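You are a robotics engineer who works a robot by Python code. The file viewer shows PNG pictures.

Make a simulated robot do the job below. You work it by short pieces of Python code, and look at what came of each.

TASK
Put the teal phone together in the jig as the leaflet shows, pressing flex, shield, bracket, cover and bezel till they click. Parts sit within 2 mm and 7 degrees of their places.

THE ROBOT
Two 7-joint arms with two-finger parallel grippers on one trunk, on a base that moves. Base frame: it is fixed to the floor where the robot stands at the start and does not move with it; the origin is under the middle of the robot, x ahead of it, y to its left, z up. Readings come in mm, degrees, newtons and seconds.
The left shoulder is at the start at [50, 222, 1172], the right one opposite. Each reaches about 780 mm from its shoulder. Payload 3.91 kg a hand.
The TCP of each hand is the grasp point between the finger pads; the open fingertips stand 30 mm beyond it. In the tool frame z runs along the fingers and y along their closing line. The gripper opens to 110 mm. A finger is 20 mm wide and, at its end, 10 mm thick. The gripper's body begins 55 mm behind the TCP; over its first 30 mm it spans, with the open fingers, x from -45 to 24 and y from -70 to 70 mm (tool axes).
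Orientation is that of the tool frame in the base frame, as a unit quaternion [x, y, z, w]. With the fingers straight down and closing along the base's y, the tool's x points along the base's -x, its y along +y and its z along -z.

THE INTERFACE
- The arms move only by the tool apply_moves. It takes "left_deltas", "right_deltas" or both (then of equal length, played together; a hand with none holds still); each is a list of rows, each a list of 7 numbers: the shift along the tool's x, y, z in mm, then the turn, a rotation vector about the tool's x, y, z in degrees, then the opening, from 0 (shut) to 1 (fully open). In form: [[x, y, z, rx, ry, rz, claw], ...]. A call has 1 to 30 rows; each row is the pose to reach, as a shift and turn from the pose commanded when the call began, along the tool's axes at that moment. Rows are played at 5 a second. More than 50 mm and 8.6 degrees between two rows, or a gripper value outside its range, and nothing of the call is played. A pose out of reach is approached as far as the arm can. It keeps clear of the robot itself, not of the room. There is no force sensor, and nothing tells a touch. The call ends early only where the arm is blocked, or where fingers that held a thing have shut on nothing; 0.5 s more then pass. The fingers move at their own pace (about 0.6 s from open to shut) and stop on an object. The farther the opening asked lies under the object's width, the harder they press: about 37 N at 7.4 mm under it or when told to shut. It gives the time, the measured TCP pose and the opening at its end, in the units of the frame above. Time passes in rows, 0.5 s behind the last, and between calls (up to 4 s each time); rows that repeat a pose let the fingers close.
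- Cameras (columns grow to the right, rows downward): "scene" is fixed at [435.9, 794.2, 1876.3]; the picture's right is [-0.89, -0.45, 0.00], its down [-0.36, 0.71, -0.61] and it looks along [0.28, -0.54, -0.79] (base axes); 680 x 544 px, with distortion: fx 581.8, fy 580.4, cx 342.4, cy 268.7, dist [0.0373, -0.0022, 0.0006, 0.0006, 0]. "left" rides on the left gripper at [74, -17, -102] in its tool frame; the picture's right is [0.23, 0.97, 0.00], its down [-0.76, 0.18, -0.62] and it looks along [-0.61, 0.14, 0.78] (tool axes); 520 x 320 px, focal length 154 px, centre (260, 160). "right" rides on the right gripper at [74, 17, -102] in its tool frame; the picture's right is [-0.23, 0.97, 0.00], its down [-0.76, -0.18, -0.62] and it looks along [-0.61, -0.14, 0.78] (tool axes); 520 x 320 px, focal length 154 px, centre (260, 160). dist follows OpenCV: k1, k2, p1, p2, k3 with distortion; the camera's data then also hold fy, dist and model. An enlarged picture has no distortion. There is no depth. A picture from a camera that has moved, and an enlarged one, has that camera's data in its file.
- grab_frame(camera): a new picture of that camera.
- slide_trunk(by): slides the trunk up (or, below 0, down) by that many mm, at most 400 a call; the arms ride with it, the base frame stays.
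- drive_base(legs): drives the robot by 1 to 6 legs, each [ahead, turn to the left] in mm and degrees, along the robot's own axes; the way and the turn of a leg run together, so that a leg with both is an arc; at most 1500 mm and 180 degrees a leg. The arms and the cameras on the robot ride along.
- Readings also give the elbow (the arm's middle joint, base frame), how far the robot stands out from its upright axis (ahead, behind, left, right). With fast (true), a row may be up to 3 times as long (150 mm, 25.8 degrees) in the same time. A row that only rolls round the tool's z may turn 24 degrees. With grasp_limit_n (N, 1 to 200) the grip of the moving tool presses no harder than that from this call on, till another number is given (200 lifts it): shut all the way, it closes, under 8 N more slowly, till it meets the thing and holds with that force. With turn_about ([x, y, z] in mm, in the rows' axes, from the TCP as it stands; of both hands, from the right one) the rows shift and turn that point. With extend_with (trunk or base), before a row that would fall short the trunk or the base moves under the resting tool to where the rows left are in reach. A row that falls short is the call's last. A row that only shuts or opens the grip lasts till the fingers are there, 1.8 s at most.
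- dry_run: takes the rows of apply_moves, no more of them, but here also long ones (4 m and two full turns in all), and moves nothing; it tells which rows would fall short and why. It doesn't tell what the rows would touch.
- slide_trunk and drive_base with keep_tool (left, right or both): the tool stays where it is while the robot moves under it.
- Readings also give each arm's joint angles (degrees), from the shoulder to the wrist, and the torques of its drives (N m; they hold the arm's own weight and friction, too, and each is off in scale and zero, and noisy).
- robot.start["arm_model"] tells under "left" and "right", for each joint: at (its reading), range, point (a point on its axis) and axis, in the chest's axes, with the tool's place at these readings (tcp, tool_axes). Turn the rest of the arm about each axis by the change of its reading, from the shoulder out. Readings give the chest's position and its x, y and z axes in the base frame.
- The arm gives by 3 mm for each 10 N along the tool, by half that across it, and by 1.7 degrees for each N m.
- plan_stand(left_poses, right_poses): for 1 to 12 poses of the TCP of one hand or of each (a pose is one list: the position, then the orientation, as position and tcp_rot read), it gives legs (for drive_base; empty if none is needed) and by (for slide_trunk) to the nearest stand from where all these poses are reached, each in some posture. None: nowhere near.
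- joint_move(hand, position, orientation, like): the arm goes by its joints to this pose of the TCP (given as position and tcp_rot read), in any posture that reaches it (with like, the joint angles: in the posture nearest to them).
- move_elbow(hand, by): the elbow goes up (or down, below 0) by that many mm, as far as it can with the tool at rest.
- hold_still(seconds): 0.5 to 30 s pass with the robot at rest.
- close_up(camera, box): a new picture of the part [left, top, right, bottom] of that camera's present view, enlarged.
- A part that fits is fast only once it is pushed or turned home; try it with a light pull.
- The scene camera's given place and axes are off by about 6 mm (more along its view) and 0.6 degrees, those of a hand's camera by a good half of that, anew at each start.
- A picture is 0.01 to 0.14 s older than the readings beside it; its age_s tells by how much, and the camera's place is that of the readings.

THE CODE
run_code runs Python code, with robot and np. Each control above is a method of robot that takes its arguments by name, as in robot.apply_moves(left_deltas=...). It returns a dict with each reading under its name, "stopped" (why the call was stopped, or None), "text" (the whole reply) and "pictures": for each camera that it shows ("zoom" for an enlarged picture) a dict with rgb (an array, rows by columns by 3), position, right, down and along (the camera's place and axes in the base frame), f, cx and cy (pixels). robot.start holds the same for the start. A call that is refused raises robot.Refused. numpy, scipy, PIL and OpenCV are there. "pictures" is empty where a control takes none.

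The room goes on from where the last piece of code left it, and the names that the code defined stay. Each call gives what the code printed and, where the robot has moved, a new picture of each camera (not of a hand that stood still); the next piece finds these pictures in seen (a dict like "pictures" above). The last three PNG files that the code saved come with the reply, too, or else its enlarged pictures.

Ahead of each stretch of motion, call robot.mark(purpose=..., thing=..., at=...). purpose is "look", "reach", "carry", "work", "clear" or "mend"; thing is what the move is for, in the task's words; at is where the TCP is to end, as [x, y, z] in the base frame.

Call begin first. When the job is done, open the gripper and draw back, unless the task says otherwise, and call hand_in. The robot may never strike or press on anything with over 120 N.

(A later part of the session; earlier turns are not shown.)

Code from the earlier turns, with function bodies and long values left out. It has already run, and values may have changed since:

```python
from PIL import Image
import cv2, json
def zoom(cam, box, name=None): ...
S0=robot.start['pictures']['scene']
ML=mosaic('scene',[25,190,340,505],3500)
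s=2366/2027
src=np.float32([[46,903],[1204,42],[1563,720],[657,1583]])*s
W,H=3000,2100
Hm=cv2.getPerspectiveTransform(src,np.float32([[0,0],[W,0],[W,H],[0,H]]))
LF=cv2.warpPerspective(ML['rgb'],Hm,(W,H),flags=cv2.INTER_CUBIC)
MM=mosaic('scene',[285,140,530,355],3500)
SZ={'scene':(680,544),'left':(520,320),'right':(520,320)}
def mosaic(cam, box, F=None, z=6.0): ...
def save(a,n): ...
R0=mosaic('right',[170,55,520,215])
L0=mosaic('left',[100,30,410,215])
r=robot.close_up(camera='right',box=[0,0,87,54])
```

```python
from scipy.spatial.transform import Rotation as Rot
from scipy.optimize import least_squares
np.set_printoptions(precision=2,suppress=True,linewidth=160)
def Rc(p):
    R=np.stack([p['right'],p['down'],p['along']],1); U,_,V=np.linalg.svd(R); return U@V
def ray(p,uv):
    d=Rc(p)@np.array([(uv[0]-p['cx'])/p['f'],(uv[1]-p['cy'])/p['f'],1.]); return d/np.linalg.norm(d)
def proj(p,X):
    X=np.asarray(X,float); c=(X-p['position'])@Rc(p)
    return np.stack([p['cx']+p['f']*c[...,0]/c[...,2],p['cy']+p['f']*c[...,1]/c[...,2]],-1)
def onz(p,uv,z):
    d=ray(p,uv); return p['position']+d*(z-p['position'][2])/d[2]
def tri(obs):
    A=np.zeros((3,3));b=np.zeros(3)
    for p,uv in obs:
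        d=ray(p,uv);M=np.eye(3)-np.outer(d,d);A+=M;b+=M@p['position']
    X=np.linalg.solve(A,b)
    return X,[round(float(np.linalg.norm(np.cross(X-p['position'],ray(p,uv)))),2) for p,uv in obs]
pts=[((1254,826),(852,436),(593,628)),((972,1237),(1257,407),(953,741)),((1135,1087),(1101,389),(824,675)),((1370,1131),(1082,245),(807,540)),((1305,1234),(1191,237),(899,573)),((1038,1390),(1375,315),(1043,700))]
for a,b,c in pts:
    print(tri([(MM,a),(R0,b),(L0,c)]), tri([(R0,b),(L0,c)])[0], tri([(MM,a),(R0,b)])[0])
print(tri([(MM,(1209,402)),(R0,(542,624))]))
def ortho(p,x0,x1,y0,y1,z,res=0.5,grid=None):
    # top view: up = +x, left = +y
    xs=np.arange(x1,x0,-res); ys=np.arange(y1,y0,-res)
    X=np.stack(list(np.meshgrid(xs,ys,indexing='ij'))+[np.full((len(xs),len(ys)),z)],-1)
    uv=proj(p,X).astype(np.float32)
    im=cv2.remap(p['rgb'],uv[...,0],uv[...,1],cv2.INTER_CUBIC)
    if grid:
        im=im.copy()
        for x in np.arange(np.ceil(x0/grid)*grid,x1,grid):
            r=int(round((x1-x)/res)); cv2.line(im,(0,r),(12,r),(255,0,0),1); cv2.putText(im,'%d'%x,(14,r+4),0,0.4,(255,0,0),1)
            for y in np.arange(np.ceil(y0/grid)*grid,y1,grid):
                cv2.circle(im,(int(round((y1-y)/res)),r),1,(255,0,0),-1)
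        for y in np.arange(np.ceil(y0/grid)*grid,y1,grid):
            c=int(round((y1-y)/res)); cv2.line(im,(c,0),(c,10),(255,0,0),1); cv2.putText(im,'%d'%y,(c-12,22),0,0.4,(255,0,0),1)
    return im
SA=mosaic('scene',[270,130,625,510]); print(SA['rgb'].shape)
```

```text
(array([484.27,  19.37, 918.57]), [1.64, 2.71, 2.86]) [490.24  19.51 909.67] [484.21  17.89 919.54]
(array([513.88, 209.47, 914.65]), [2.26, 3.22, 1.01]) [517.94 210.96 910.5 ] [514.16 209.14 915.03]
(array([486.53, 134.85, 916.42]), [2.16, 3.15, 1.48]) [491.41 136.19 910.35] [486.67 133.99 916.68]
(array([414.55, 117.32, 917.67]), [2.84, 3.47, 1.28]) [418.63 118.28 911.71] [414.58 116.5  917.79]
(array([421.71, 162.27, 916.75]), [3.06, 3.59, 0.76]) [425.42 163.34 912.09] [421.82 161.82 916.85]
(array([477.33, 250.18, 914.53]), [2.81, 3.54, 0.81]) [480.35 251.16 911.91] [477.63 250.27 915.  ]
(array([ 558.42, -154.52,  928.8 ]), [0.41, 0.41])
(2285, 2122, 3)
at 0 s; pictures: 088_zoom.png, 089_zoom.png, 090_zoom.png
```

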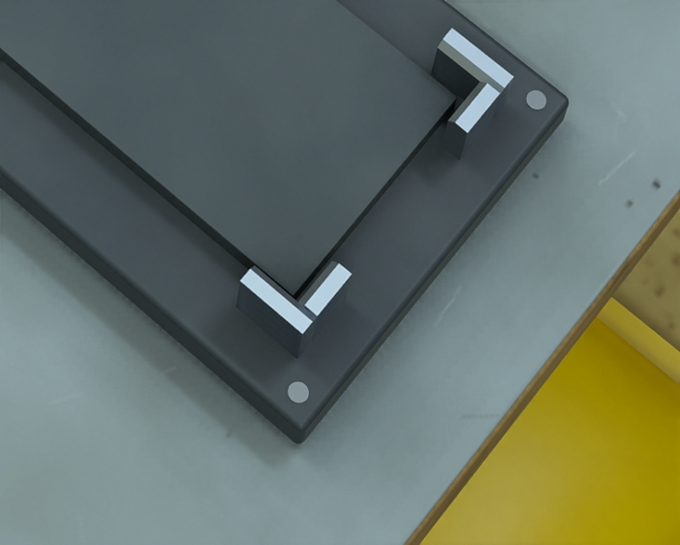

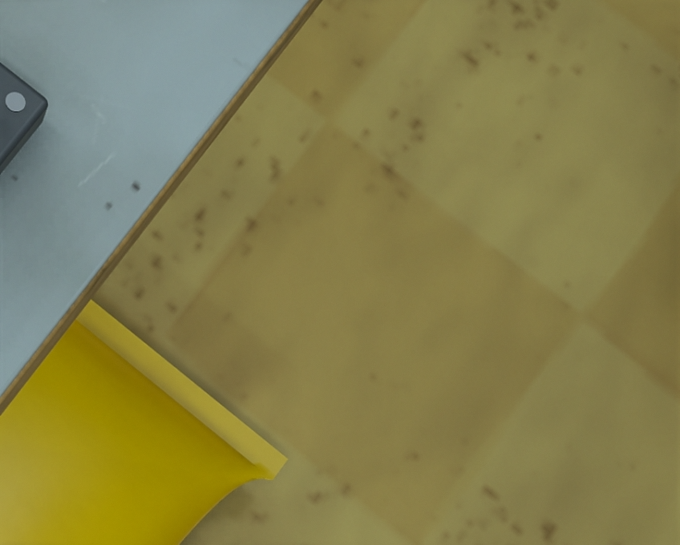

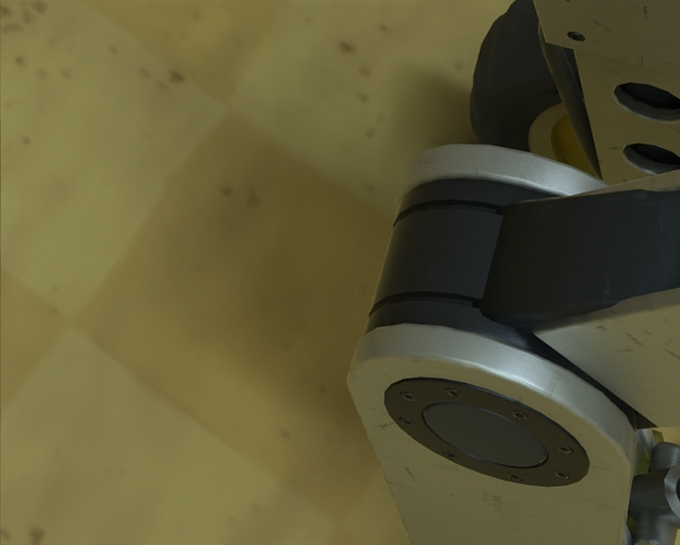

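```python
save(ortho(SA,300,900,-260,520,925,res=0.55,grid=50),'a.png')
```

```text
at 0 s; pictures: a.png
```

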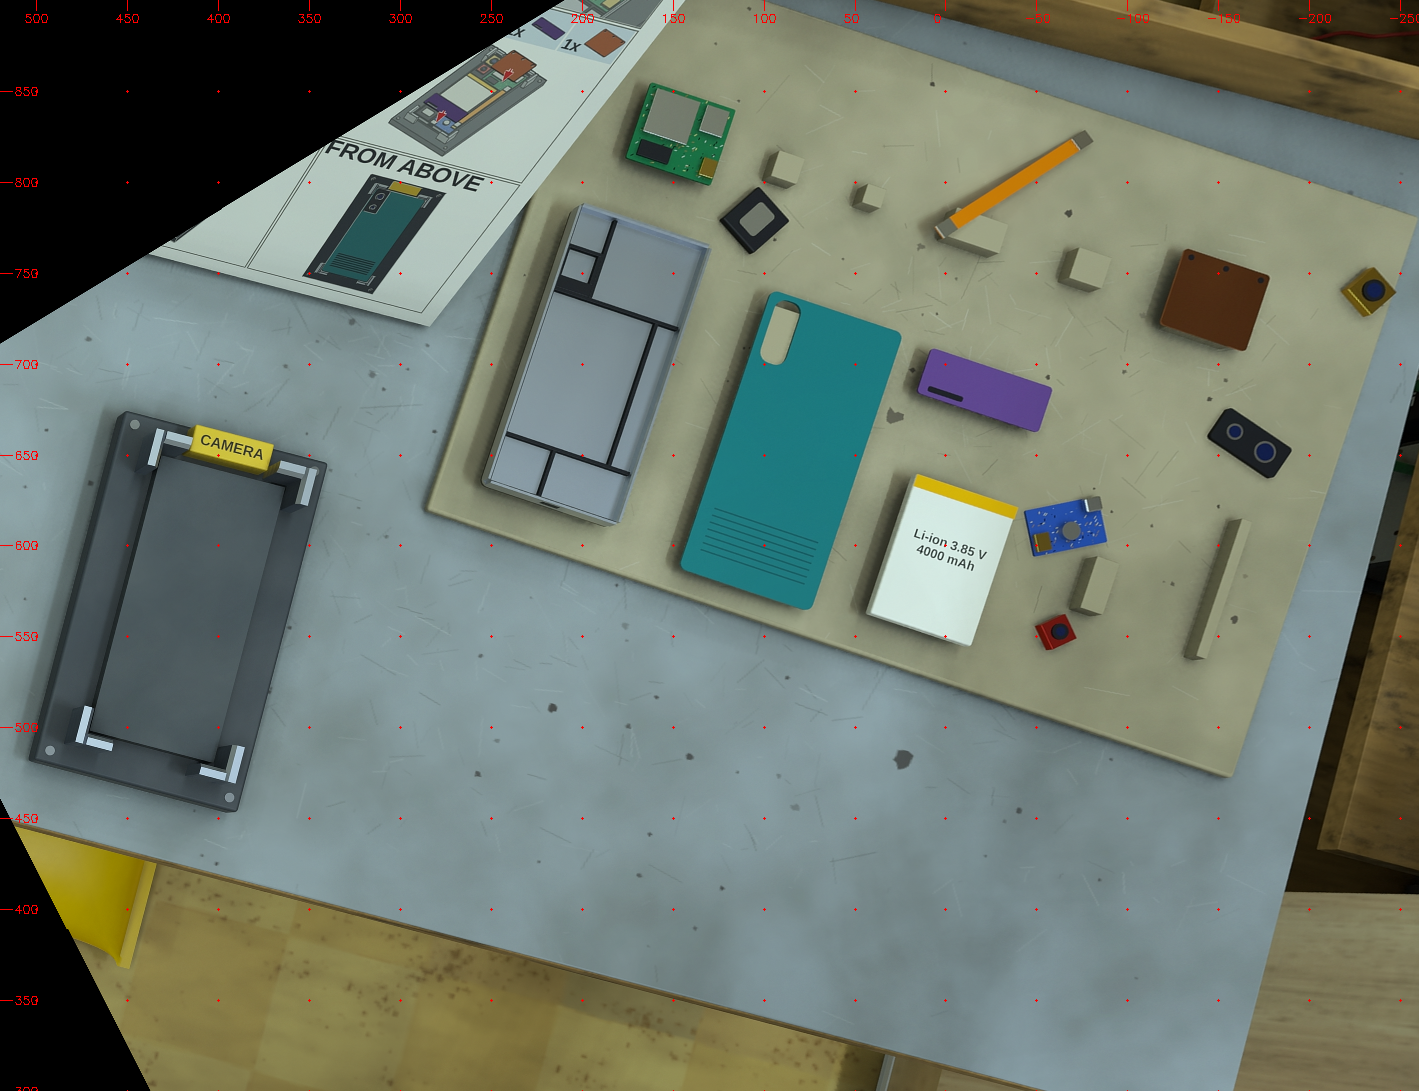

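```python
Lw=mosaic('left',[0,0,520,320],z=2.5); Rw=mosaic('right',[0,0,520,320],z=2.5); Sw=mosaic('scene',[340,0,680,544],z=2.2)
a=ortho(Lw,-100,1100,-800,1100,0,res=2.5,grid=200); b=ortho(Rw,-100,1100,-800,1100,0,res=2.5,grid=200); c=ortho(Sw,-500,700,-800,1100,0,res=2.5,grid=200)
d=ortho(Rw,100,1300,-900,1000,915,res=2.5,grid=200)
save(np.vstack([np.hstack([a,b]),np.hstack([c,d])]),'a.png')
save(Sw,'b.png')
```

```text
at 0 s; pictures: a.png, b.png
```

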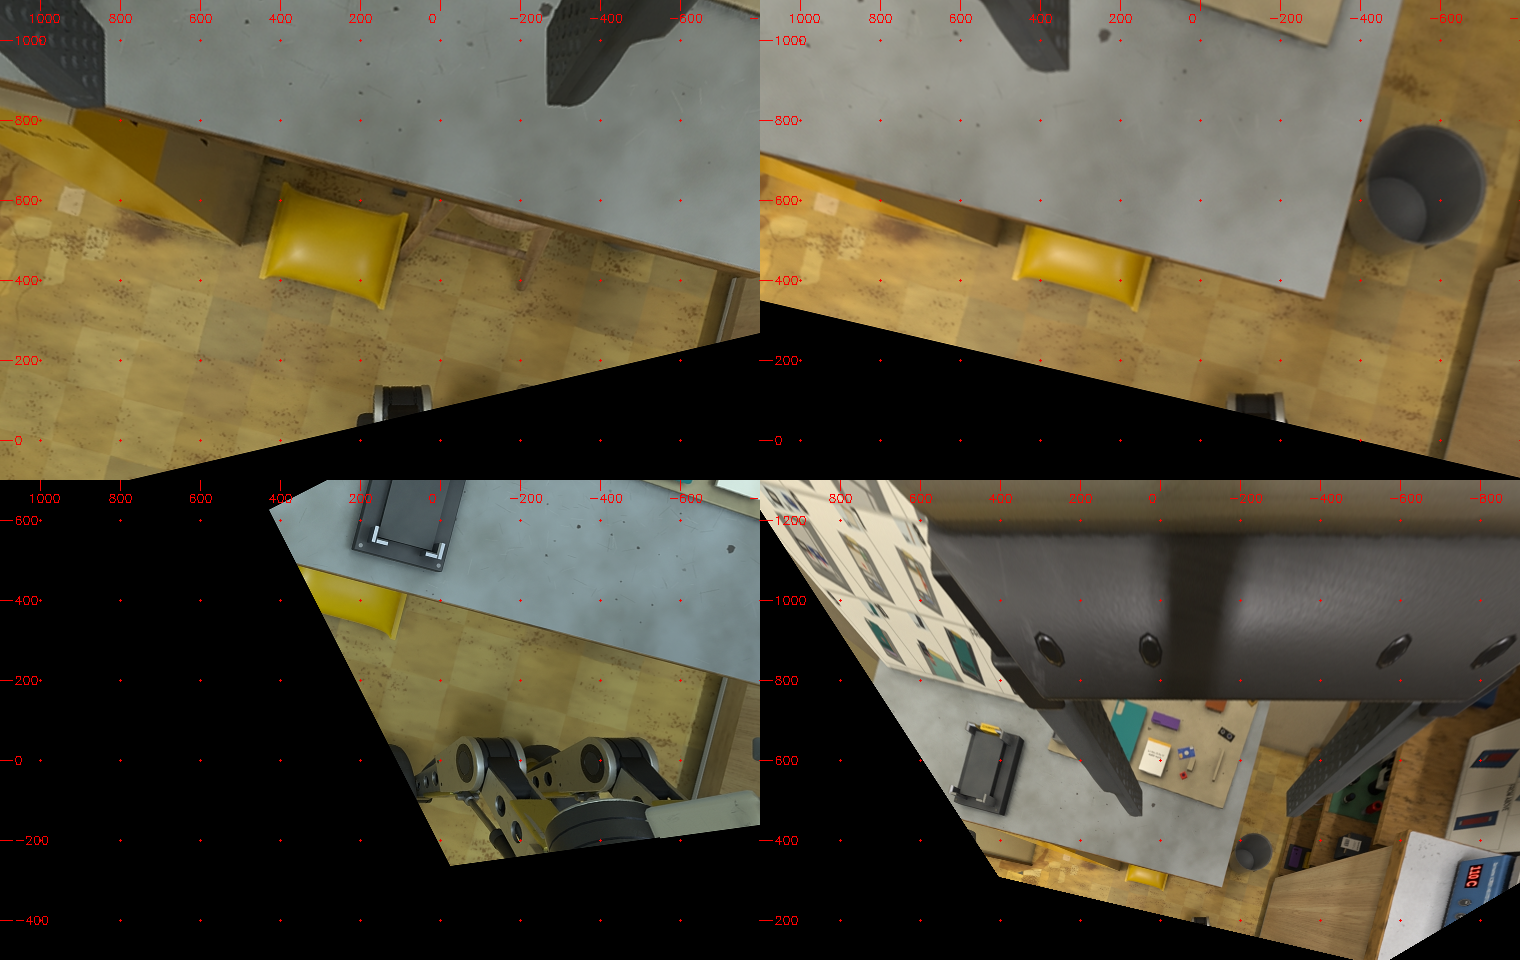

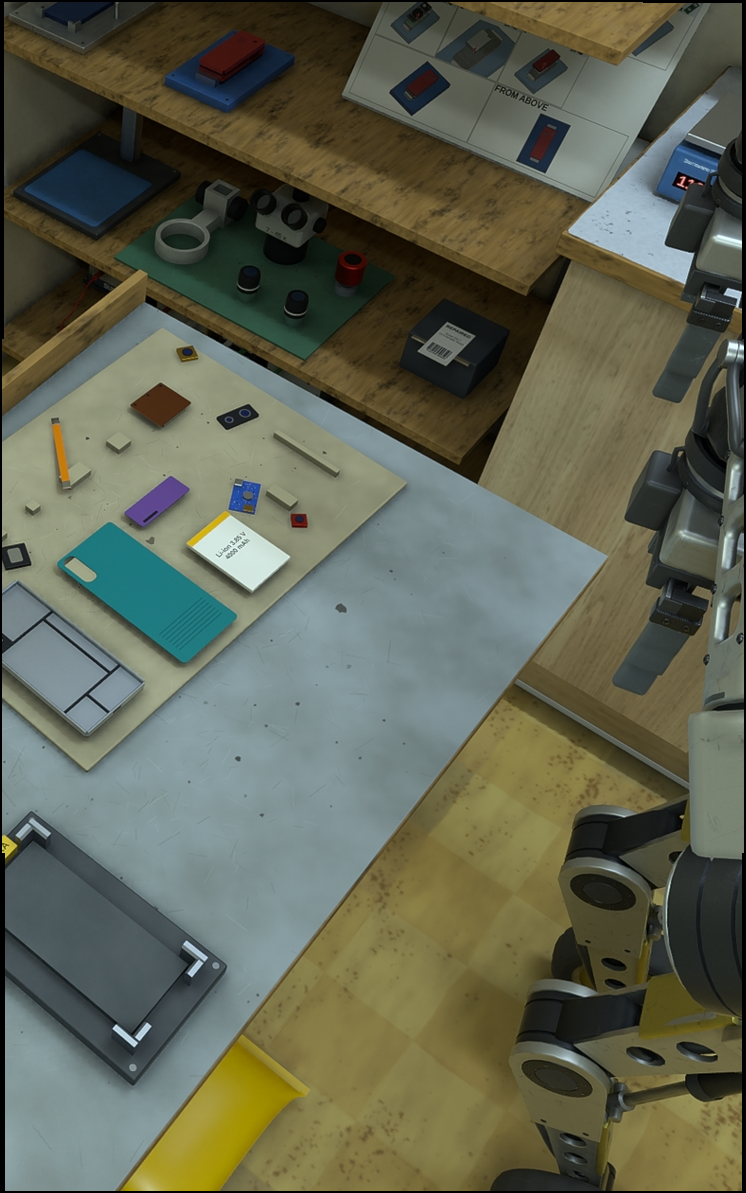

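```python
def Rt(yaw):  # tool down, yaw deg about base z
    return Rot.from_euler('z',yaw,degrees=True)*Rot.from_quat([0,1,0,0])
def pose(x,y,z,yaw): return [x,y,z]+[float(v) for v in Rt(yaw).as_quat()]
P=[pose(565,420,975,-14),pose(700,192,960,-18),pose(827,146,960,-18),pose(800,-38,950,30),pose(740,-233,950,-45),pose(552,-60,950,20),pose(630,430,975,-14),pose(500,455,975,-14)]
for sub in (P,P[:3],[P[4]],[pose(900,100,950,-14)],[pose(1000,100,1000,-14)]):
    r=robot.plan_stand(left_poses=sub); print(r['text'])
def crop(p,box,s=1):
    x0,y0,x1,y1=box
    q=dict(p); q['rgb']=cv2.warpAffine(p['rgb'],np.array([[s,0,-s*x0],[0,s,-s*y0]],float),(int((x1-x0)*s),int((y1-y0)*s)),flags=cv2.INTER_CUBIC)
    q['f']=p['f']*s; q['cx']=(p['cx']-x0)*s; q['cy']=(p['cy']-y0)*s
    return q
save(crop(MM,[190,730,740,1200],2.4),'a.png')
```

```text
legs: [[0.0, 56.3], [270.4, 0.0], [0.0, -146.3]]
by: 0.0
legs: [[0.0, 56.3], [270.4, 0.0], [0.0, -116.3]]
by: 0.0
legs: [[0.0, -45.0], [106.1, 0.0], [0.0, -45.0]]
by: 0.0
legs: [[0.0, -15.9], [1092.0, 0.0], [0.0, 15.9]]
by: 0.0
legs: [[0.0, -19.7], [1115.0, 0.0], [0.0, 19.7]]
by: 0.0
at 0 s; pictures: scene, a.png
```

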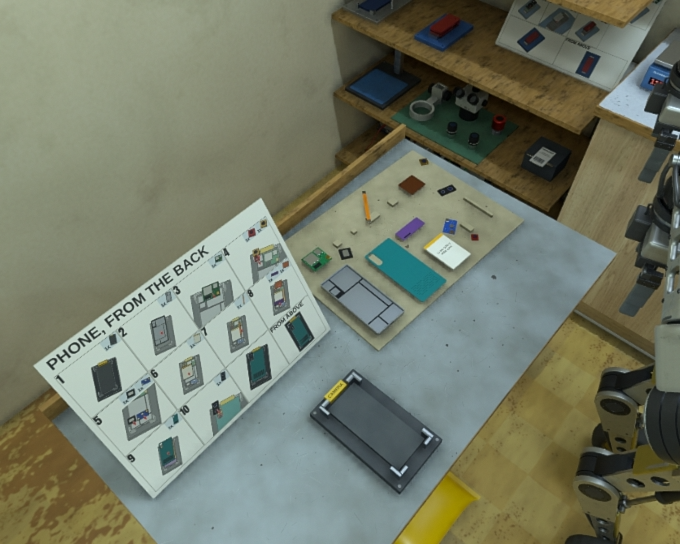

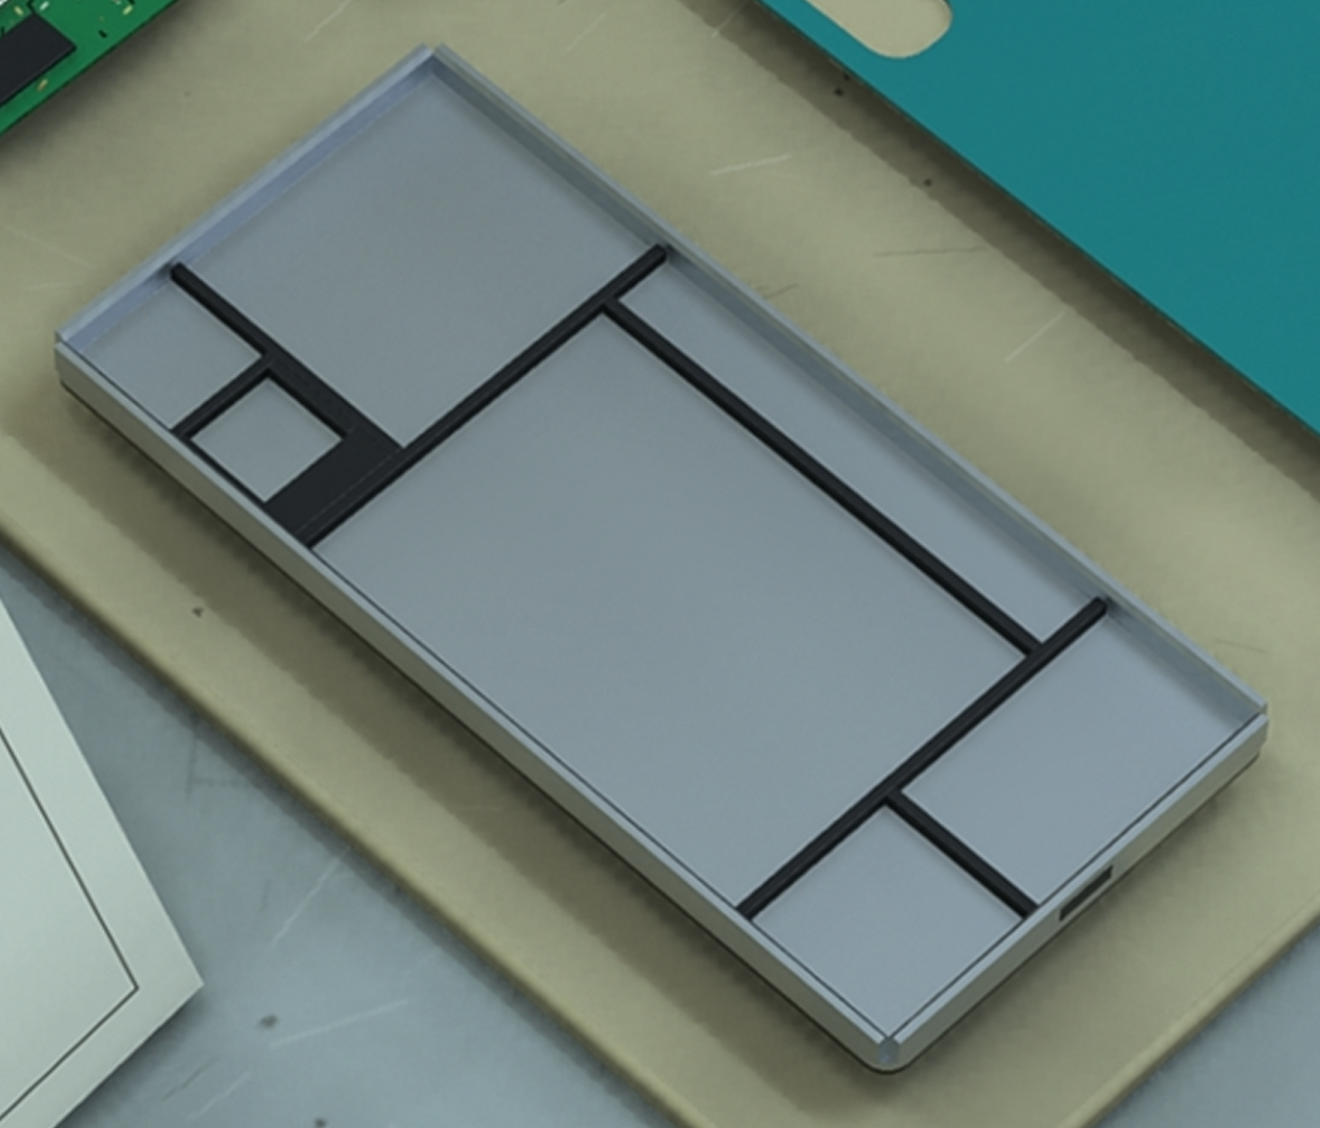

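```python
AM=robot.start['arm_model']['left']
q0=np.array(AM['at']); PT=np.array(AM['point']); AX=np.array(AM['axis']); AX/=np.linalg.norm(AX,axis=1)[:,None]; RG=np.array(AM['range'])
def fk(q):
    R=np.eye(3); t=np.zeros(3); pts=[]
    for i in range(7):
        pts.append(R@PT[i]+t)
        Ri=Rot.from_rotvec(AX[i]*np.radians(q[i]-q0[i])).as_matrix()
        t=t+R@(PT[i]-Ri@PT[i]); R=R@Ri
    return R@np.array(AM['tcp'])+t, R@np.array(AM['tool_axes']).T, pts
def ik(p,R,qs):
    mid=RG.mean(1); half=(RG[:,1]-RG[:,0])/2
    def f(q):
        a,b,_=fk(q)
        return np.r_[a-p, 200*Rot.from_matrix(b@R.T).as_rotvec(), 0.004*(q-qs), 0.3*((q-mid)/half)**4]
    s=least_squares(f,np.clip(qs,RG[:,0]+.1,RG[:,1]-.1),bounds=(RG[:,0],RG[:,1]))
    return s.x,np.linalg.norm(s.fun[:6])
T=[('frame',700,192,960,-18),('jig',565,420,975,-14),('main',827,146,960,-18),('jigtop',630,430,975,76),('gold',740,-233,950,-45),('jigbot',500,455,975,-14),('red',552,-60,950,20),('jigbot',500,455,975,-104),('flex',800,-38,950,-57)]
for st in [(110,-15,-54),(135,30,-44),(150,75,-44),(160,75,-36),(150,225,-60)]:
    Rb=Rot.from_euler('z',st[2],degrees=True).as_matrix(); q=q0.copy(); sh=Rb@[50,222,0]+[st[0],st[1],0]
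    print(st,'u0,v0',round(st[0]*.97-st[1]*.242),round(st[0]*.242+st[1]*.97),'shoulder uv',round(sh[0]*.97-sh[1]*.242),round(sh[0]*.242+sh[1]*.97))
    for n,x,y,z,yaw in T:
        q,e=ik(Rb.T@(np.array([x,y,z])-[st[0],st[1],1171.6]),Rb.T@Rt(yaw).as_matrix(),q)
        print('  ',n,np.round(q),round(e,1),np.round(fk(q)[2][3][2]))
```

```text
(110, -15, -54) u0,v0 110 12 shoulder uv 291 150
   frame [ 91. 121. -95. 102.  89. -87.  17.] 0.0 -5.0
   jig [  42.  147. -110.   95.  139.  -48.  -39.] 0.0 173.0
   main [ -8. 108. -28.  66. 124. -67.   1.] 0.0 81.0
   jigtop [  42.  137. -106.   81.  142.  -55.   51.] 0.0 147.0
   gold [  93.   48. -102.   62.   96.  -82.   23.] 0.0 6.0
   jigbot [  32.  147. -124.   96.  164.  -41.  -66.] 0.2 198.0
   red [-23. 145. -12. 133. 118. -29. 106.] 0.0 216.0
   jigbot [   4.  130. -131.   96.   38.   47.  -16.] 0.0 180.0
   flex [-51. 147. -25.  73.   1.  49. 135.] 0.0 141.0
(135, 30, -44) u0,v0 124 62 shoulder uv 278 229
   frame [ 94. 102. -97. 108.  88. -87.  32.] 0.0 -5.0
   jig [ 82. 147. -92. 113.  94. -82.  -4.] 0.0 33.0
   main [ 86.  77. -90.  70.  90. -87.  19.] 0.0 -5.0
   jigtop [ 79. 134. -90.  99.  97. -81.  84.] 0.0 38.0
   gold [ 88.  19. -92.  36.  91. -86.  17.] 0.0 -13.0
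   jigbot [  17.  147. -106.  114.  164.  -31.  -60.] 5.3 228.0
   red [-42. 147.  21. 123. 113. -42. 119.] 0.0 176.0
   jigbot [  -9.  142. -106.  115.   34.   35.  -13.] 0.0 220.0
   flex [-59. 147.  11.  66. -32.  57. 162.] 0.0 111.0
(150, 75, -44) u0,v0 127 109 shoulder uv 282 276
   frame [ 94.  97. -98. 112.  88. -87.  41.] 0.0 -4.0
   jig [ 58. 147. -90. 122. 104. -62.   2.] 3.5 125.0
   main [ 83.  74. -85.  75.  89. -88.  26.] 0.0 -11.0
   jigtop [ 78. 136. -89. 110.  96. -80.  93.] 0.0 42.0
   gold [ 87.   1. -89.   8.  89. -87.   6.] 2.3 -16.0
   jigbot [  11.  147. -102.  123.  164.  -25.  -56.] 21.3 234.0
   red [-52. 147.  36. 118. 109. -51. 126.] 0.0 146.0
   jigbot [ -12.  147. -103.  126.   40.   30.  -18.] 0.0 235.0
   flex [-65. 146.  28.  64. 134. -62.  -7.] 0.0 90.0
(160, 75, -36) u0,v0 137 111 shoulder uv 267 299
   frame [ 95.  84. -99. 109.  89. -86.  43.] 0.0 1.0
   jig [ 84. 137. -90. 125.  91. -84.  11.] 0.0 22.0
   main [ 88.  61. -91.  70.  90. -87.  27.] 0.0 -7.0
   jigtop [ 80. 125. -87. 112.  93. -83.  99.] 0.0 27.0
   gold [ 87.  -8. -89.   8.  88. -83.   7.] 20.4 -16.0
   jigbot [ 59. 147. -90. 127. 102. -64.  -1.] 17.5 124.0
   red [ 87.  38. -92. 112.  86. -87. 129.] 0.0 -16.0
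   jigbot [ 59. 147. -90. 127. 102. -64. -91.] 17.5 124.0
   flex [ 88.  33. -93.  55.  91. -86.   0.] 0.0 -10.0
(150, 225, -60) u0,v0 91 255 shoulder uv 285 373
   frame [ 94.  99. -98. 115.  88. -87.  58.] 0.0 -5.0
   jig [ 53. 147. -90. 137.  98. -60.  33.] 37.8 145.0
   main [ 78.  80. -79.  77.  88. -88.  39.] 0.0 -12.0
   jigtop [ 68. 147. -90. 126.  98. -71. 114.] 7.5 88.0
   gold [ 84.   8. -40.   8.  41. -82.  12.] 42.4 -16.0
   jigbot [ -66.   71.   -9.   18.  164. -115.  -57.] 285.6 -60.0
   red [-59. 146.  40. 102. 113. -57. 129.] 0.0 119.0
   jigbot [ -65.    1.   97.  144.   82. -115.  -82.] 7.0 -124.0
   flex [-66. 147.  16.  54. 148. -62.  -6.] 3.5 85.0
at 0 s; pictures: none, as the robot has not moved
```

```python
def endof(legs):
    x=y=h=0
    for a,t in legs:
        t=np.radians(t)
        if abs(t)<1e-9: x+=a*np.cos(h); y+=a*np.sin(h)
        else: x+=a/t*(np.sin(h+t)-np.sin(h)); y-=a/t*(np.cos(h+t)-np.cos(h))
        h+=t
    return round(x),round(y),round(np.degrees(h)),'u0',round(x*.97-y*.242)
for hd in (-30,):
  for d in (40,70,100,130,160,190,230):
    Rb=Rot.from_euler('z',hd,degrees=True).as_matrix()
    l=Rb@[50+545+d,222,0]; rr=Rb@[50+545+d,-222,0]
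    r=robot.plan_stand(left_poses=[pose(l[0],l[1],990,hd)],right_poses=[pose(rr[0],rr[1],990,hd)])
    print(hd,d,endof(r['legs']) if r.get('legs') else r['text'])
for st in [(124,-70,-38),(120,-55,-42),(115,-80,-40)]:
    Rb=Rot.from_euler('z',st[2],degrees=True).as_matrix(); sh=Rb@[50,222,0]+[st[0],st[1],0]
    print(st,'u0,v0',round(st[0]*.97-st[1]*.242),round(st[0]*.242+st[1]*.97),'shoulder uv',round(sh[0]*.97-sh[1]*.242),round(sh[0]*.242+sh[1]*.97))
    for n,x,y,z,yaw in T:
        q,e=ik(Rb.T@(np.array([x,y,z])-[st[0],st[1],1171.6]),Rb.T@Rt(yaw).as_matrix(),np.array([90,80,-90,80,90,-87,20.]))
        print('  ',n,np.round(q),round(e,1),np.round(fk(q)[2][3][2]))
save(np.zeros((8,8,3),np.uint8),'a.png')
```

```text
-30 40 (75, -75, -30, 'u0', 91)
-30 70 (75, -75, -30, 'u0', 91)
-30 100 (75, -75, -30, 'u0', 91)
-30 130 (1050, -450, -30, 'u0', 1127)
-30 160 (1050, -376, -30, 'u0', 1109)
-30 190 (1050, -376, -15, 'u0', 1109)
-30 230 (1050, -299, -15, 'u0', 1091)
(124, -70, -38) u0,v0 137 -38 shoulder uv 273 145
   frame [ 84. 102. -89.  97.  91. -85.  15.] 0.0 5.0
   jig [ 83. 136. -91.  92.  95. -84. -20.] 0.0 24.0
   main [ 87.  74. -91.  58.  91. -87.   4.] 0.0 -5.0
   jigtop [ 82. 123. -90.  76.  96. -84.  67.] 0.0 20.0
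   gold [ 88.  30. -92.  55.  90. -86.  18.] 0.0 -12.0
   jigbot [ 81. 146. -93.  94.  97. -81. -29.] 0.0 35.0
   red [ 86.  73. -92. 129.  85. -86. 115.] 0.0 -9.0
   jigbot [  83.  146.  -93.   94.   95.  -83. -119.] 0.0 26.0
   flex [ 87.  58. -92.  66.  90. -86. -11.] 0.0 -9.0
(120, -55, -42) u0,v0 130 -24 shoulder uv 278 148
   frame [ 83. 107. -89.  99.  91. -84.  16.] 0.0 8.0
   jig [ 82. 141. -92.  94.  96. -83. -20.] 0.0 28.0
   main [ 87.  79. -90.  60.  91. -87.   5.] 0.0 -5.0
   jigtop [ 82. 128. -91.  78.  96. -84.  68.] 0.0 23.0
   gold [ 88.  34. -92.  57.  90. -86.  19.] 0.0 -11.0
   jigbot [  52.  147. -103.   95.  124.  -57.  -39.] 0.0 143.0
   red [ 85.  76. -92. 130.  85. -86. 116.] 0.0 -8.0
   jigbot [  52.  147. -103.   95.  124.  -57. -129.] 0.0 143.0
   flex [ 87.  62. -92.  68.  90. -85.  -9.] 0.0 -9.0
(115, -80, -40) u0,v0 131 -50 shoulder uv 273 128
   frame [ 83. 105. -89.  95.  91. -84.  12.] 0.0 7.0
   jig [ 83. 136. -92.  87.  95. -84. -23.] 0.0 23.0
   main [ 87.  76. -90.  55.  91. -87.   0.] 0.0 -5.0
   jigtop [ 82. 123. -91.  71.  96. -85.  64.] 0.0 19.0
   gold [ 88.  35. -92.  58.  90. -86.  18.] 0.0 -11.0
   jigbot [ 81. 146. -94.  89.  98. -81. -32.] 0.0 35.0
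   red [ 85.  78. -92. 130.  85. -86. 112.] 0.0 -7.0
   jigbot [  84.  146.  -93.   89.   95.  -83. -122.] 0.0 25.0
   flex [ 87.  61. -92.  66.  90. -85. -13.] 0.0 -9.0
at 0 s; pictures: scene, a.png
```

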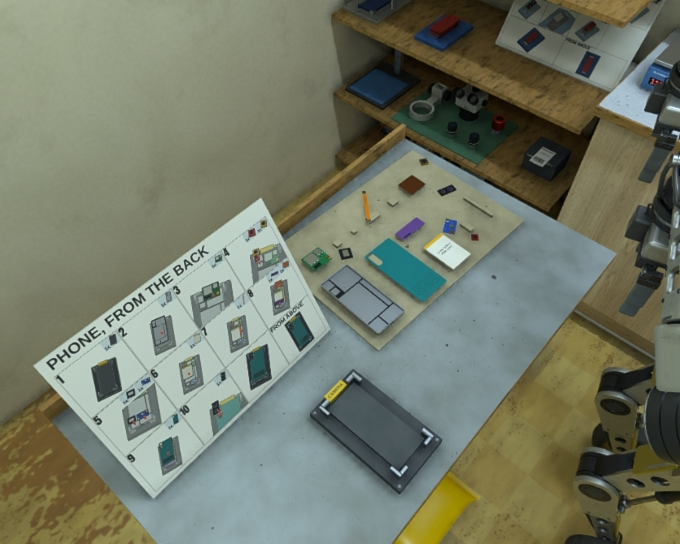

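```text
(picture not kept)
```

```python
LOG=[]
def show(r,keys=('stopped','clock','left_position','left_tcp_rot','left_gripper_width','left_joint angles','left_elbow','chest position','robot x, y, heading')):
    print('; '.join('%s=%s'%(k.replace('left_',''),r.get(k)) for k in keys))
robot.mark(purpose='reach',thing='phone frame',at=[415,-122,1216])
r=robot.drive_base(legs=[[30,-40],[70,0]]); LOG.append(r); print(r['text'])
Sw=mosaic('scene',[440,130,680,544],z=2.6); save(Sw,'a.png')
```

```text
clock: 3.1
left_position: [417.4, -115.8, 1217.5]
left_tcp_rot: [0.335, 0.942, -0.001, 0.0]
left_gripper_width: 110.0
left_joint angles: [124.0, 46.0, -78.9, 115.1, 128.6, -109.7, 78.6]
left_joint torques: [7.24, -3.09, 5.27, -2.25, 0.03, -0.02, -0.04]
left_elbow: [528.1, 128.7, 1297.4]
right_position: [271.6, -336.9, 1227.7]
right_tcp_rot: [0.335, 0.942, 0.0, -0.001]
right_gripper_width: 110.1
right_joint angles: [113.8, 29.8, -67.9, 104.5, -58.6, 115.2, -94.0]
right_joint torques: [9.58, 0.43, 3.08, -2.64, 0.12, 0.04, -0.02]
right_elbow: [86.5, -510.1, 1285.8]
trunk travel left (down, up): [-414.0, 69.0]
robot x, y, heading: [80.4, -53.6, -39.1]
stands out: [373.0, 293.0, 486.0, 420.0]
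chest position: [81.4, -53.6, 1171.8]
chest axes: [[0.7759, -0.6309, -0.0005], [0.6309, 0.7759, 0.0], [0.0004, -0.0003, 1.0]]
at 3 s; pictures: scene, right, left, a.png
```

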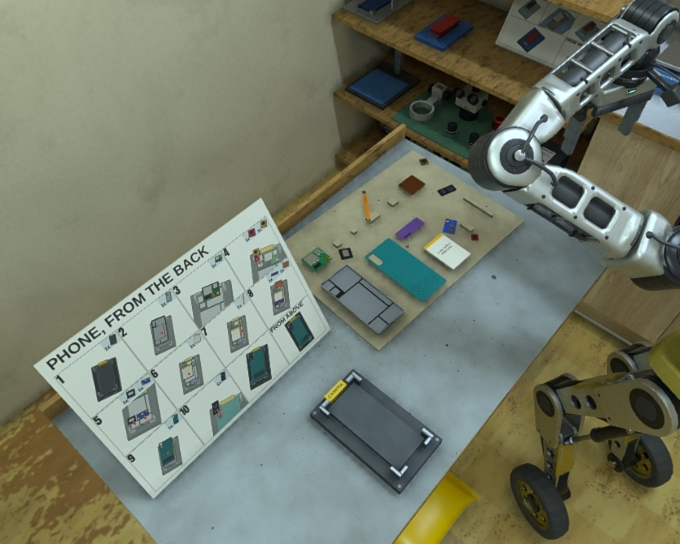

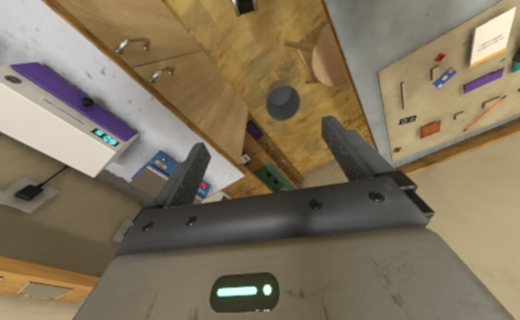

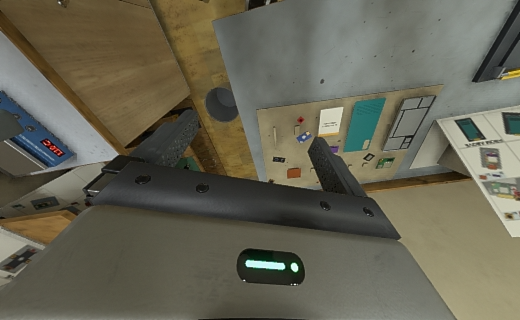

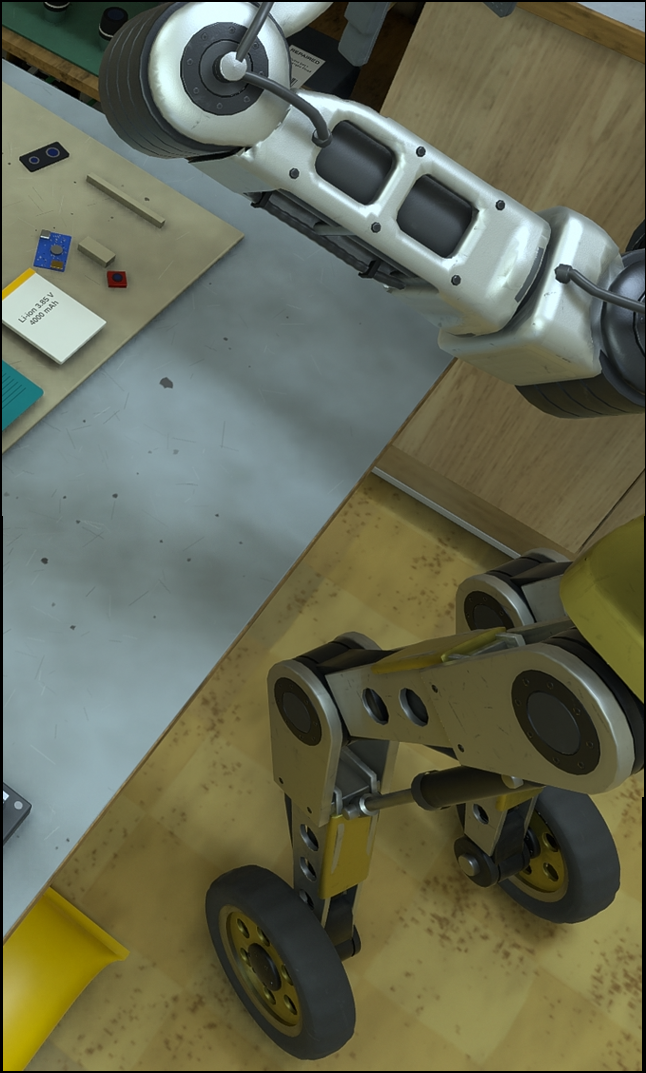

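```python
L1=mosaic('left',[200,0,520,200]); R1=mosaic('right',[225,0,520,175])
L1['r']=r; R1['r']=r; L0['r']=robot.start; R0['r']=robot.start
save(crop(R1,[0,0,1000,650],0.8),'a.png'); save(crop(L1,[300,0,1900,1150],1),'b.png')
print(L1['position'],R1['position'])
```

```text
[ 350.2  -81.9 1318.3] [ 224.7 -277.1 1330.8]
at 3 s; pictures: a.png, b.png
```

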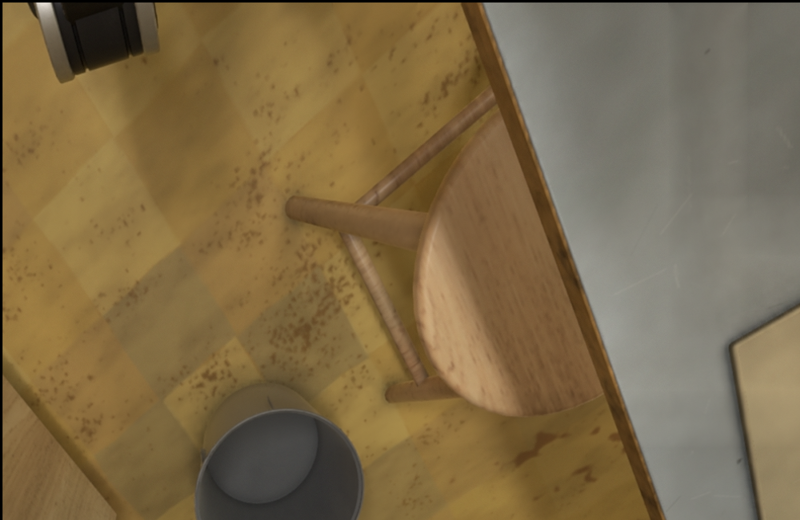

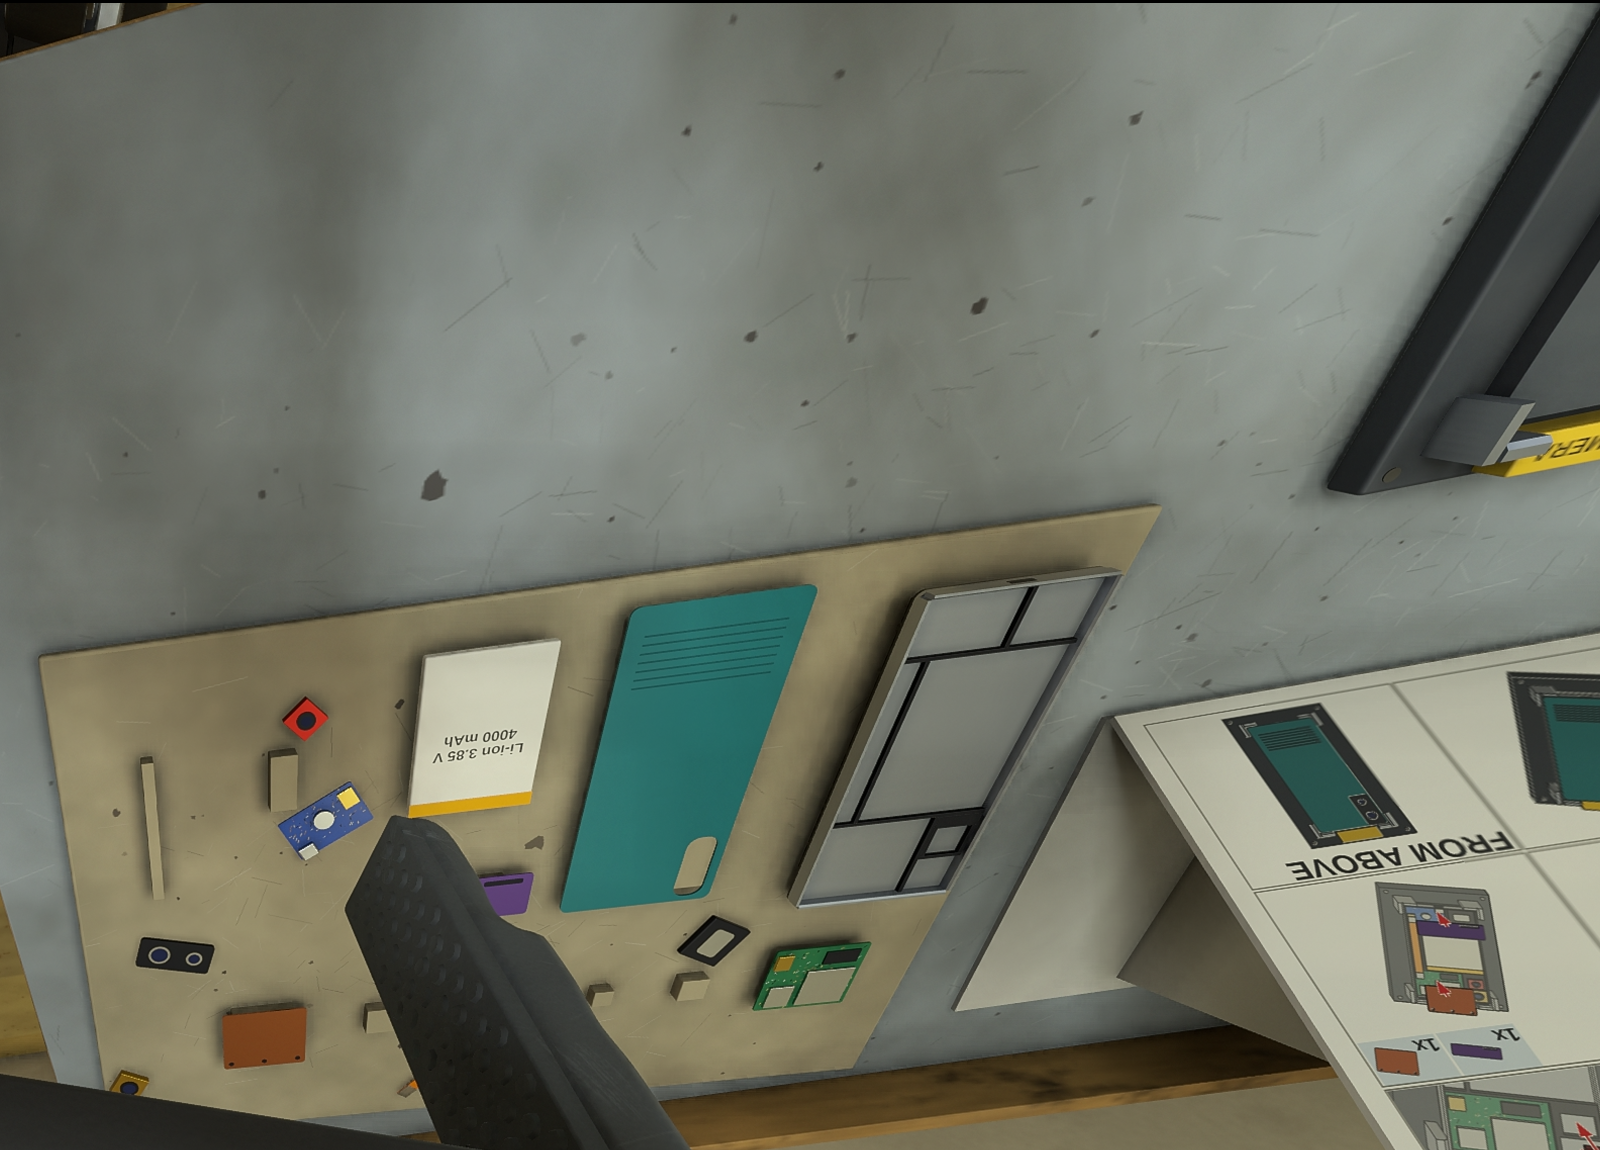

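```python
def uv(X): return np.array([X[0]*.9703-X[1]*.2419,X[0]*.2419+X[1]*.9703,X[2]])
c=crop(R1,[0,0,1000,650],0.8)
obs=[(c,p) for p in [(497,113),(460,157),(430,215),(415,290),(428,360),(470,402),(530,416),(600,398)]]+[(L0,p) for p in [(590,255),(640,262),(700,290),(745,338)]]
s=least_squares(lambda x:[np.linalg.norm(onz(p,q,x[2])[:2]-x[:2])-x[3] for p,q in obs],[550,-80,500,160]); print(s.x,uv(s.x),s.fun)
print('leg',uv(onz(c,(290,208),0)),uv(onz(L0,(640,122),0)),uv(onz(L0,(880,265),0)))
print('knee L',uv(onz(Sw,(272,680),500)),uv(onz(Sw,(350,635),500)),'wheel',uv(onz(Sw,(207,900),110)))
cb=crop(L1,[300,0,1900,1150],1)
sc=2366/2027
BR=tri([(ML,(1563*sc,720*sc)),(cb,(1113,717))]); print(BR)
p2=tri([(ML,(1444*sc,543*sc)),(cb,(1253,888))]); p1=tri([(ML,(1539*sc,720*sc)),(cb,(1141,724))]); print(p1,p2)
d=p2[0]-p1[0]; d/=np.linalg.norm(d); print(d)
for L in (250,300,350): print(L,BR[0]+d*L,proj(ML,BR[0]+d*L)/sc)
```

```text
[571.88 -85.01 454.41 148.04] [575.46  55.86 454.41] [-3.83 -2.49 -1.11  0.23  1.9  -1.04 -1.45  1.19  2.11  2.46  3.12 -1.08]
leg [ 421.74 -100.3     0.  ] [ 414.55 -102.21    0.  ] [422.25 206.96   0.  ]
knee L [291.95  55.48 500.  ] [257.54 -39.38 500.  ] wheel [226.97 116.2  110.  ]
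(array([724.23, 277.88, 913.72]), [0.64, 0.64])
(array([729.86, 285.3 , 919.17]), [0.1, 0.1]) (array([771.2 , 275.58, 993.6 ]), [0.99, 0.99])
[ 0.48 -0.11  0.87]
250 [ 844.82  249.5  1130.86] [1270.8   170.46]
300 [ 868.94  243.82 1174.29] [1203.69   44.16]
350 [ 893.06  238.15 1217.72] [1133.09  -88.73]
at 3 s; pictures: none, as the robot has not moved
```

```python
SB=mosaic('scene',[150,300,480,544])
robot.mark(purpose='reach',thing='phone frame',at=[464,-154,1217])
r=robot.drive_base(legs=[[60,0]]); LOG.append(r); show(r)
L2=mosaic('left',[200,0,520,200]); R2=mosaic('right',[300,0,520,175]); L2['r']=r; R2['r']=r
# reference features on the table and the mat
SA['cam']=SB['cam']='scene'
def o2w(px): return np.array([900-px[1]*0.55,520-px[0]*0.55,925.])
matpoly=[(424,510),(1231,778),(1418,216),(612,-50)]
excl=[[(470,490),(578,192),(718,240),(622,535)],[(672,572),(768,283),(910,330),(812,620)],[(858,618),(912,466),(1026,505),(975,653)],
[(906,398),(928,340),(1060,383),(1042,442)],[(618,162),(648,75),(743,106),(713,195)],[(712,220),(758,180),(796,220),(752,262)],[(758,182),(772,142),(810,153),(798,194)],
[(847,207),(859,176),(890,186),(880,218)],[(926,232),(1086,122),(1102,143),(990,212),(1016,222),(1002,264)],[(1053,283),(1072,240),(1119,254),(1102,299)],[(1148,327),(1182,241),(1278,270),(1248,360)],
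[(1333,292),(1374,260),(1403,292),(1368,324)],[(1200,438),(1227,400),(1300,449),(1272,486)],[(1017,506),(1105,490),(1114,548),(1027,563)],[(1064,612),(1086,549),(1125,558),(1104,622)],
[(1028,620),(1068,607),(1084,642),(1045,657)],[(1177,662),(1227,511),(1258,517),(1208,668)],[(430,335),(690,-10),(100,-10),(100,250)]]
tabpoly=[(-150,775),(1222,1135),(1440,200),(1231,790),(412,518),(470,330),(-50,230)]
jigpoly=[(14,770),(116,398),(340,456),(245,826)]
def hp(im,s1,s2):
    g=np.log(im.astype(np.float32).mean(2)+8)
    return cv2.GaussianBlur(g,(0,0),s1)-cv2.GaussianBlur(g,(0,0),s2)
FE=[]
for ref in (SA,SB):
    def pm(poly):
        m=np.zeros(ref['rgb'].shape[:2],np.uint8); cv2.fillPoly(m,[np.int32([proj(ref,o2w(q)) for q in poly])],1); return m
    mm=pm(matpoly)
    for e in excl: mm&=1-pm(e)
    mt=pm(tabpoly)&(1-pm(jigpoly))&(1-pm(matpoly))&(1-pm(excl[-1]))
    valid=(ref['rgb'].sum(2)>30).astype(np.uint8)
    h=hp(ref['rgb'],1.0,5)
    for kind,m in (('t',mt),('m',mm)):
        if ref is SB and kind=='m': continue
        m=cv2.erode(m&valid,np.ones((27,27),np.uint8))
        e=cv2.cornerMinEigenVal(h,11,3)
        c=cv2.goodFeaturesToTrack(h,330 if kind=='m' else 260,0.0005,22,mask=m,blockSize=11)[:,0]
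        for q in c:
            n=np.array([(q[0]-ref['cx'])/ref['f'],(q[1]-ref['cy'])/ref['f'],1])
            if ref is SB and min(np.linalg.norm(n-f['n']) for f in FE)<20/3500: continue
            FE.append(dict(ref=ref,n=n,kind=kind,q=float(e[int(q[1]),int(q[0])])))
print(len(FE),sum(f['kind']=='m' for f in FE))
im=ortho(SA,300,900,-260,620,920,res=0.8); im2=ortho(SB,300,900,-260,620,920,res=0.8); im=np.where(im.sum(2,keepdims=True)>30,im,im2).copy()
for f in FE:
    d=Rc(SA)@f['n']; X=SA['position']+d*(920-SA['position'][2])/d[2]
    cv2.circle(im,(int((620-X[1])/.8),int((900-X[0])/.8)),2,(255,0,0) if f['kind']=='m' else (0,0,255),-1)
save(im,'a.png')
```

```text
stopped=stopped in leg 1: the robot was blocked (the scanner: something stands in the base's way); the commanded pose is now the measured one; clock=6.1; position=[435.3, -131.4, 1216.6]; tcp_rot=[0.335, 0.942, -0.001, 0.0]; gripper_width=110.0; joint angles=[124.0, 46.0, -78.9, 115.1, 128.6, -109.7, 78.6]; elbow=[548.2, 113.2, 1296.4]; chest position=[101.2, -70.2, 1172.4]; robot x, y, heading=[101.1, -70.0, -39.0]
528 192
at 6 s; pictures: scene, right, left, a.png
```

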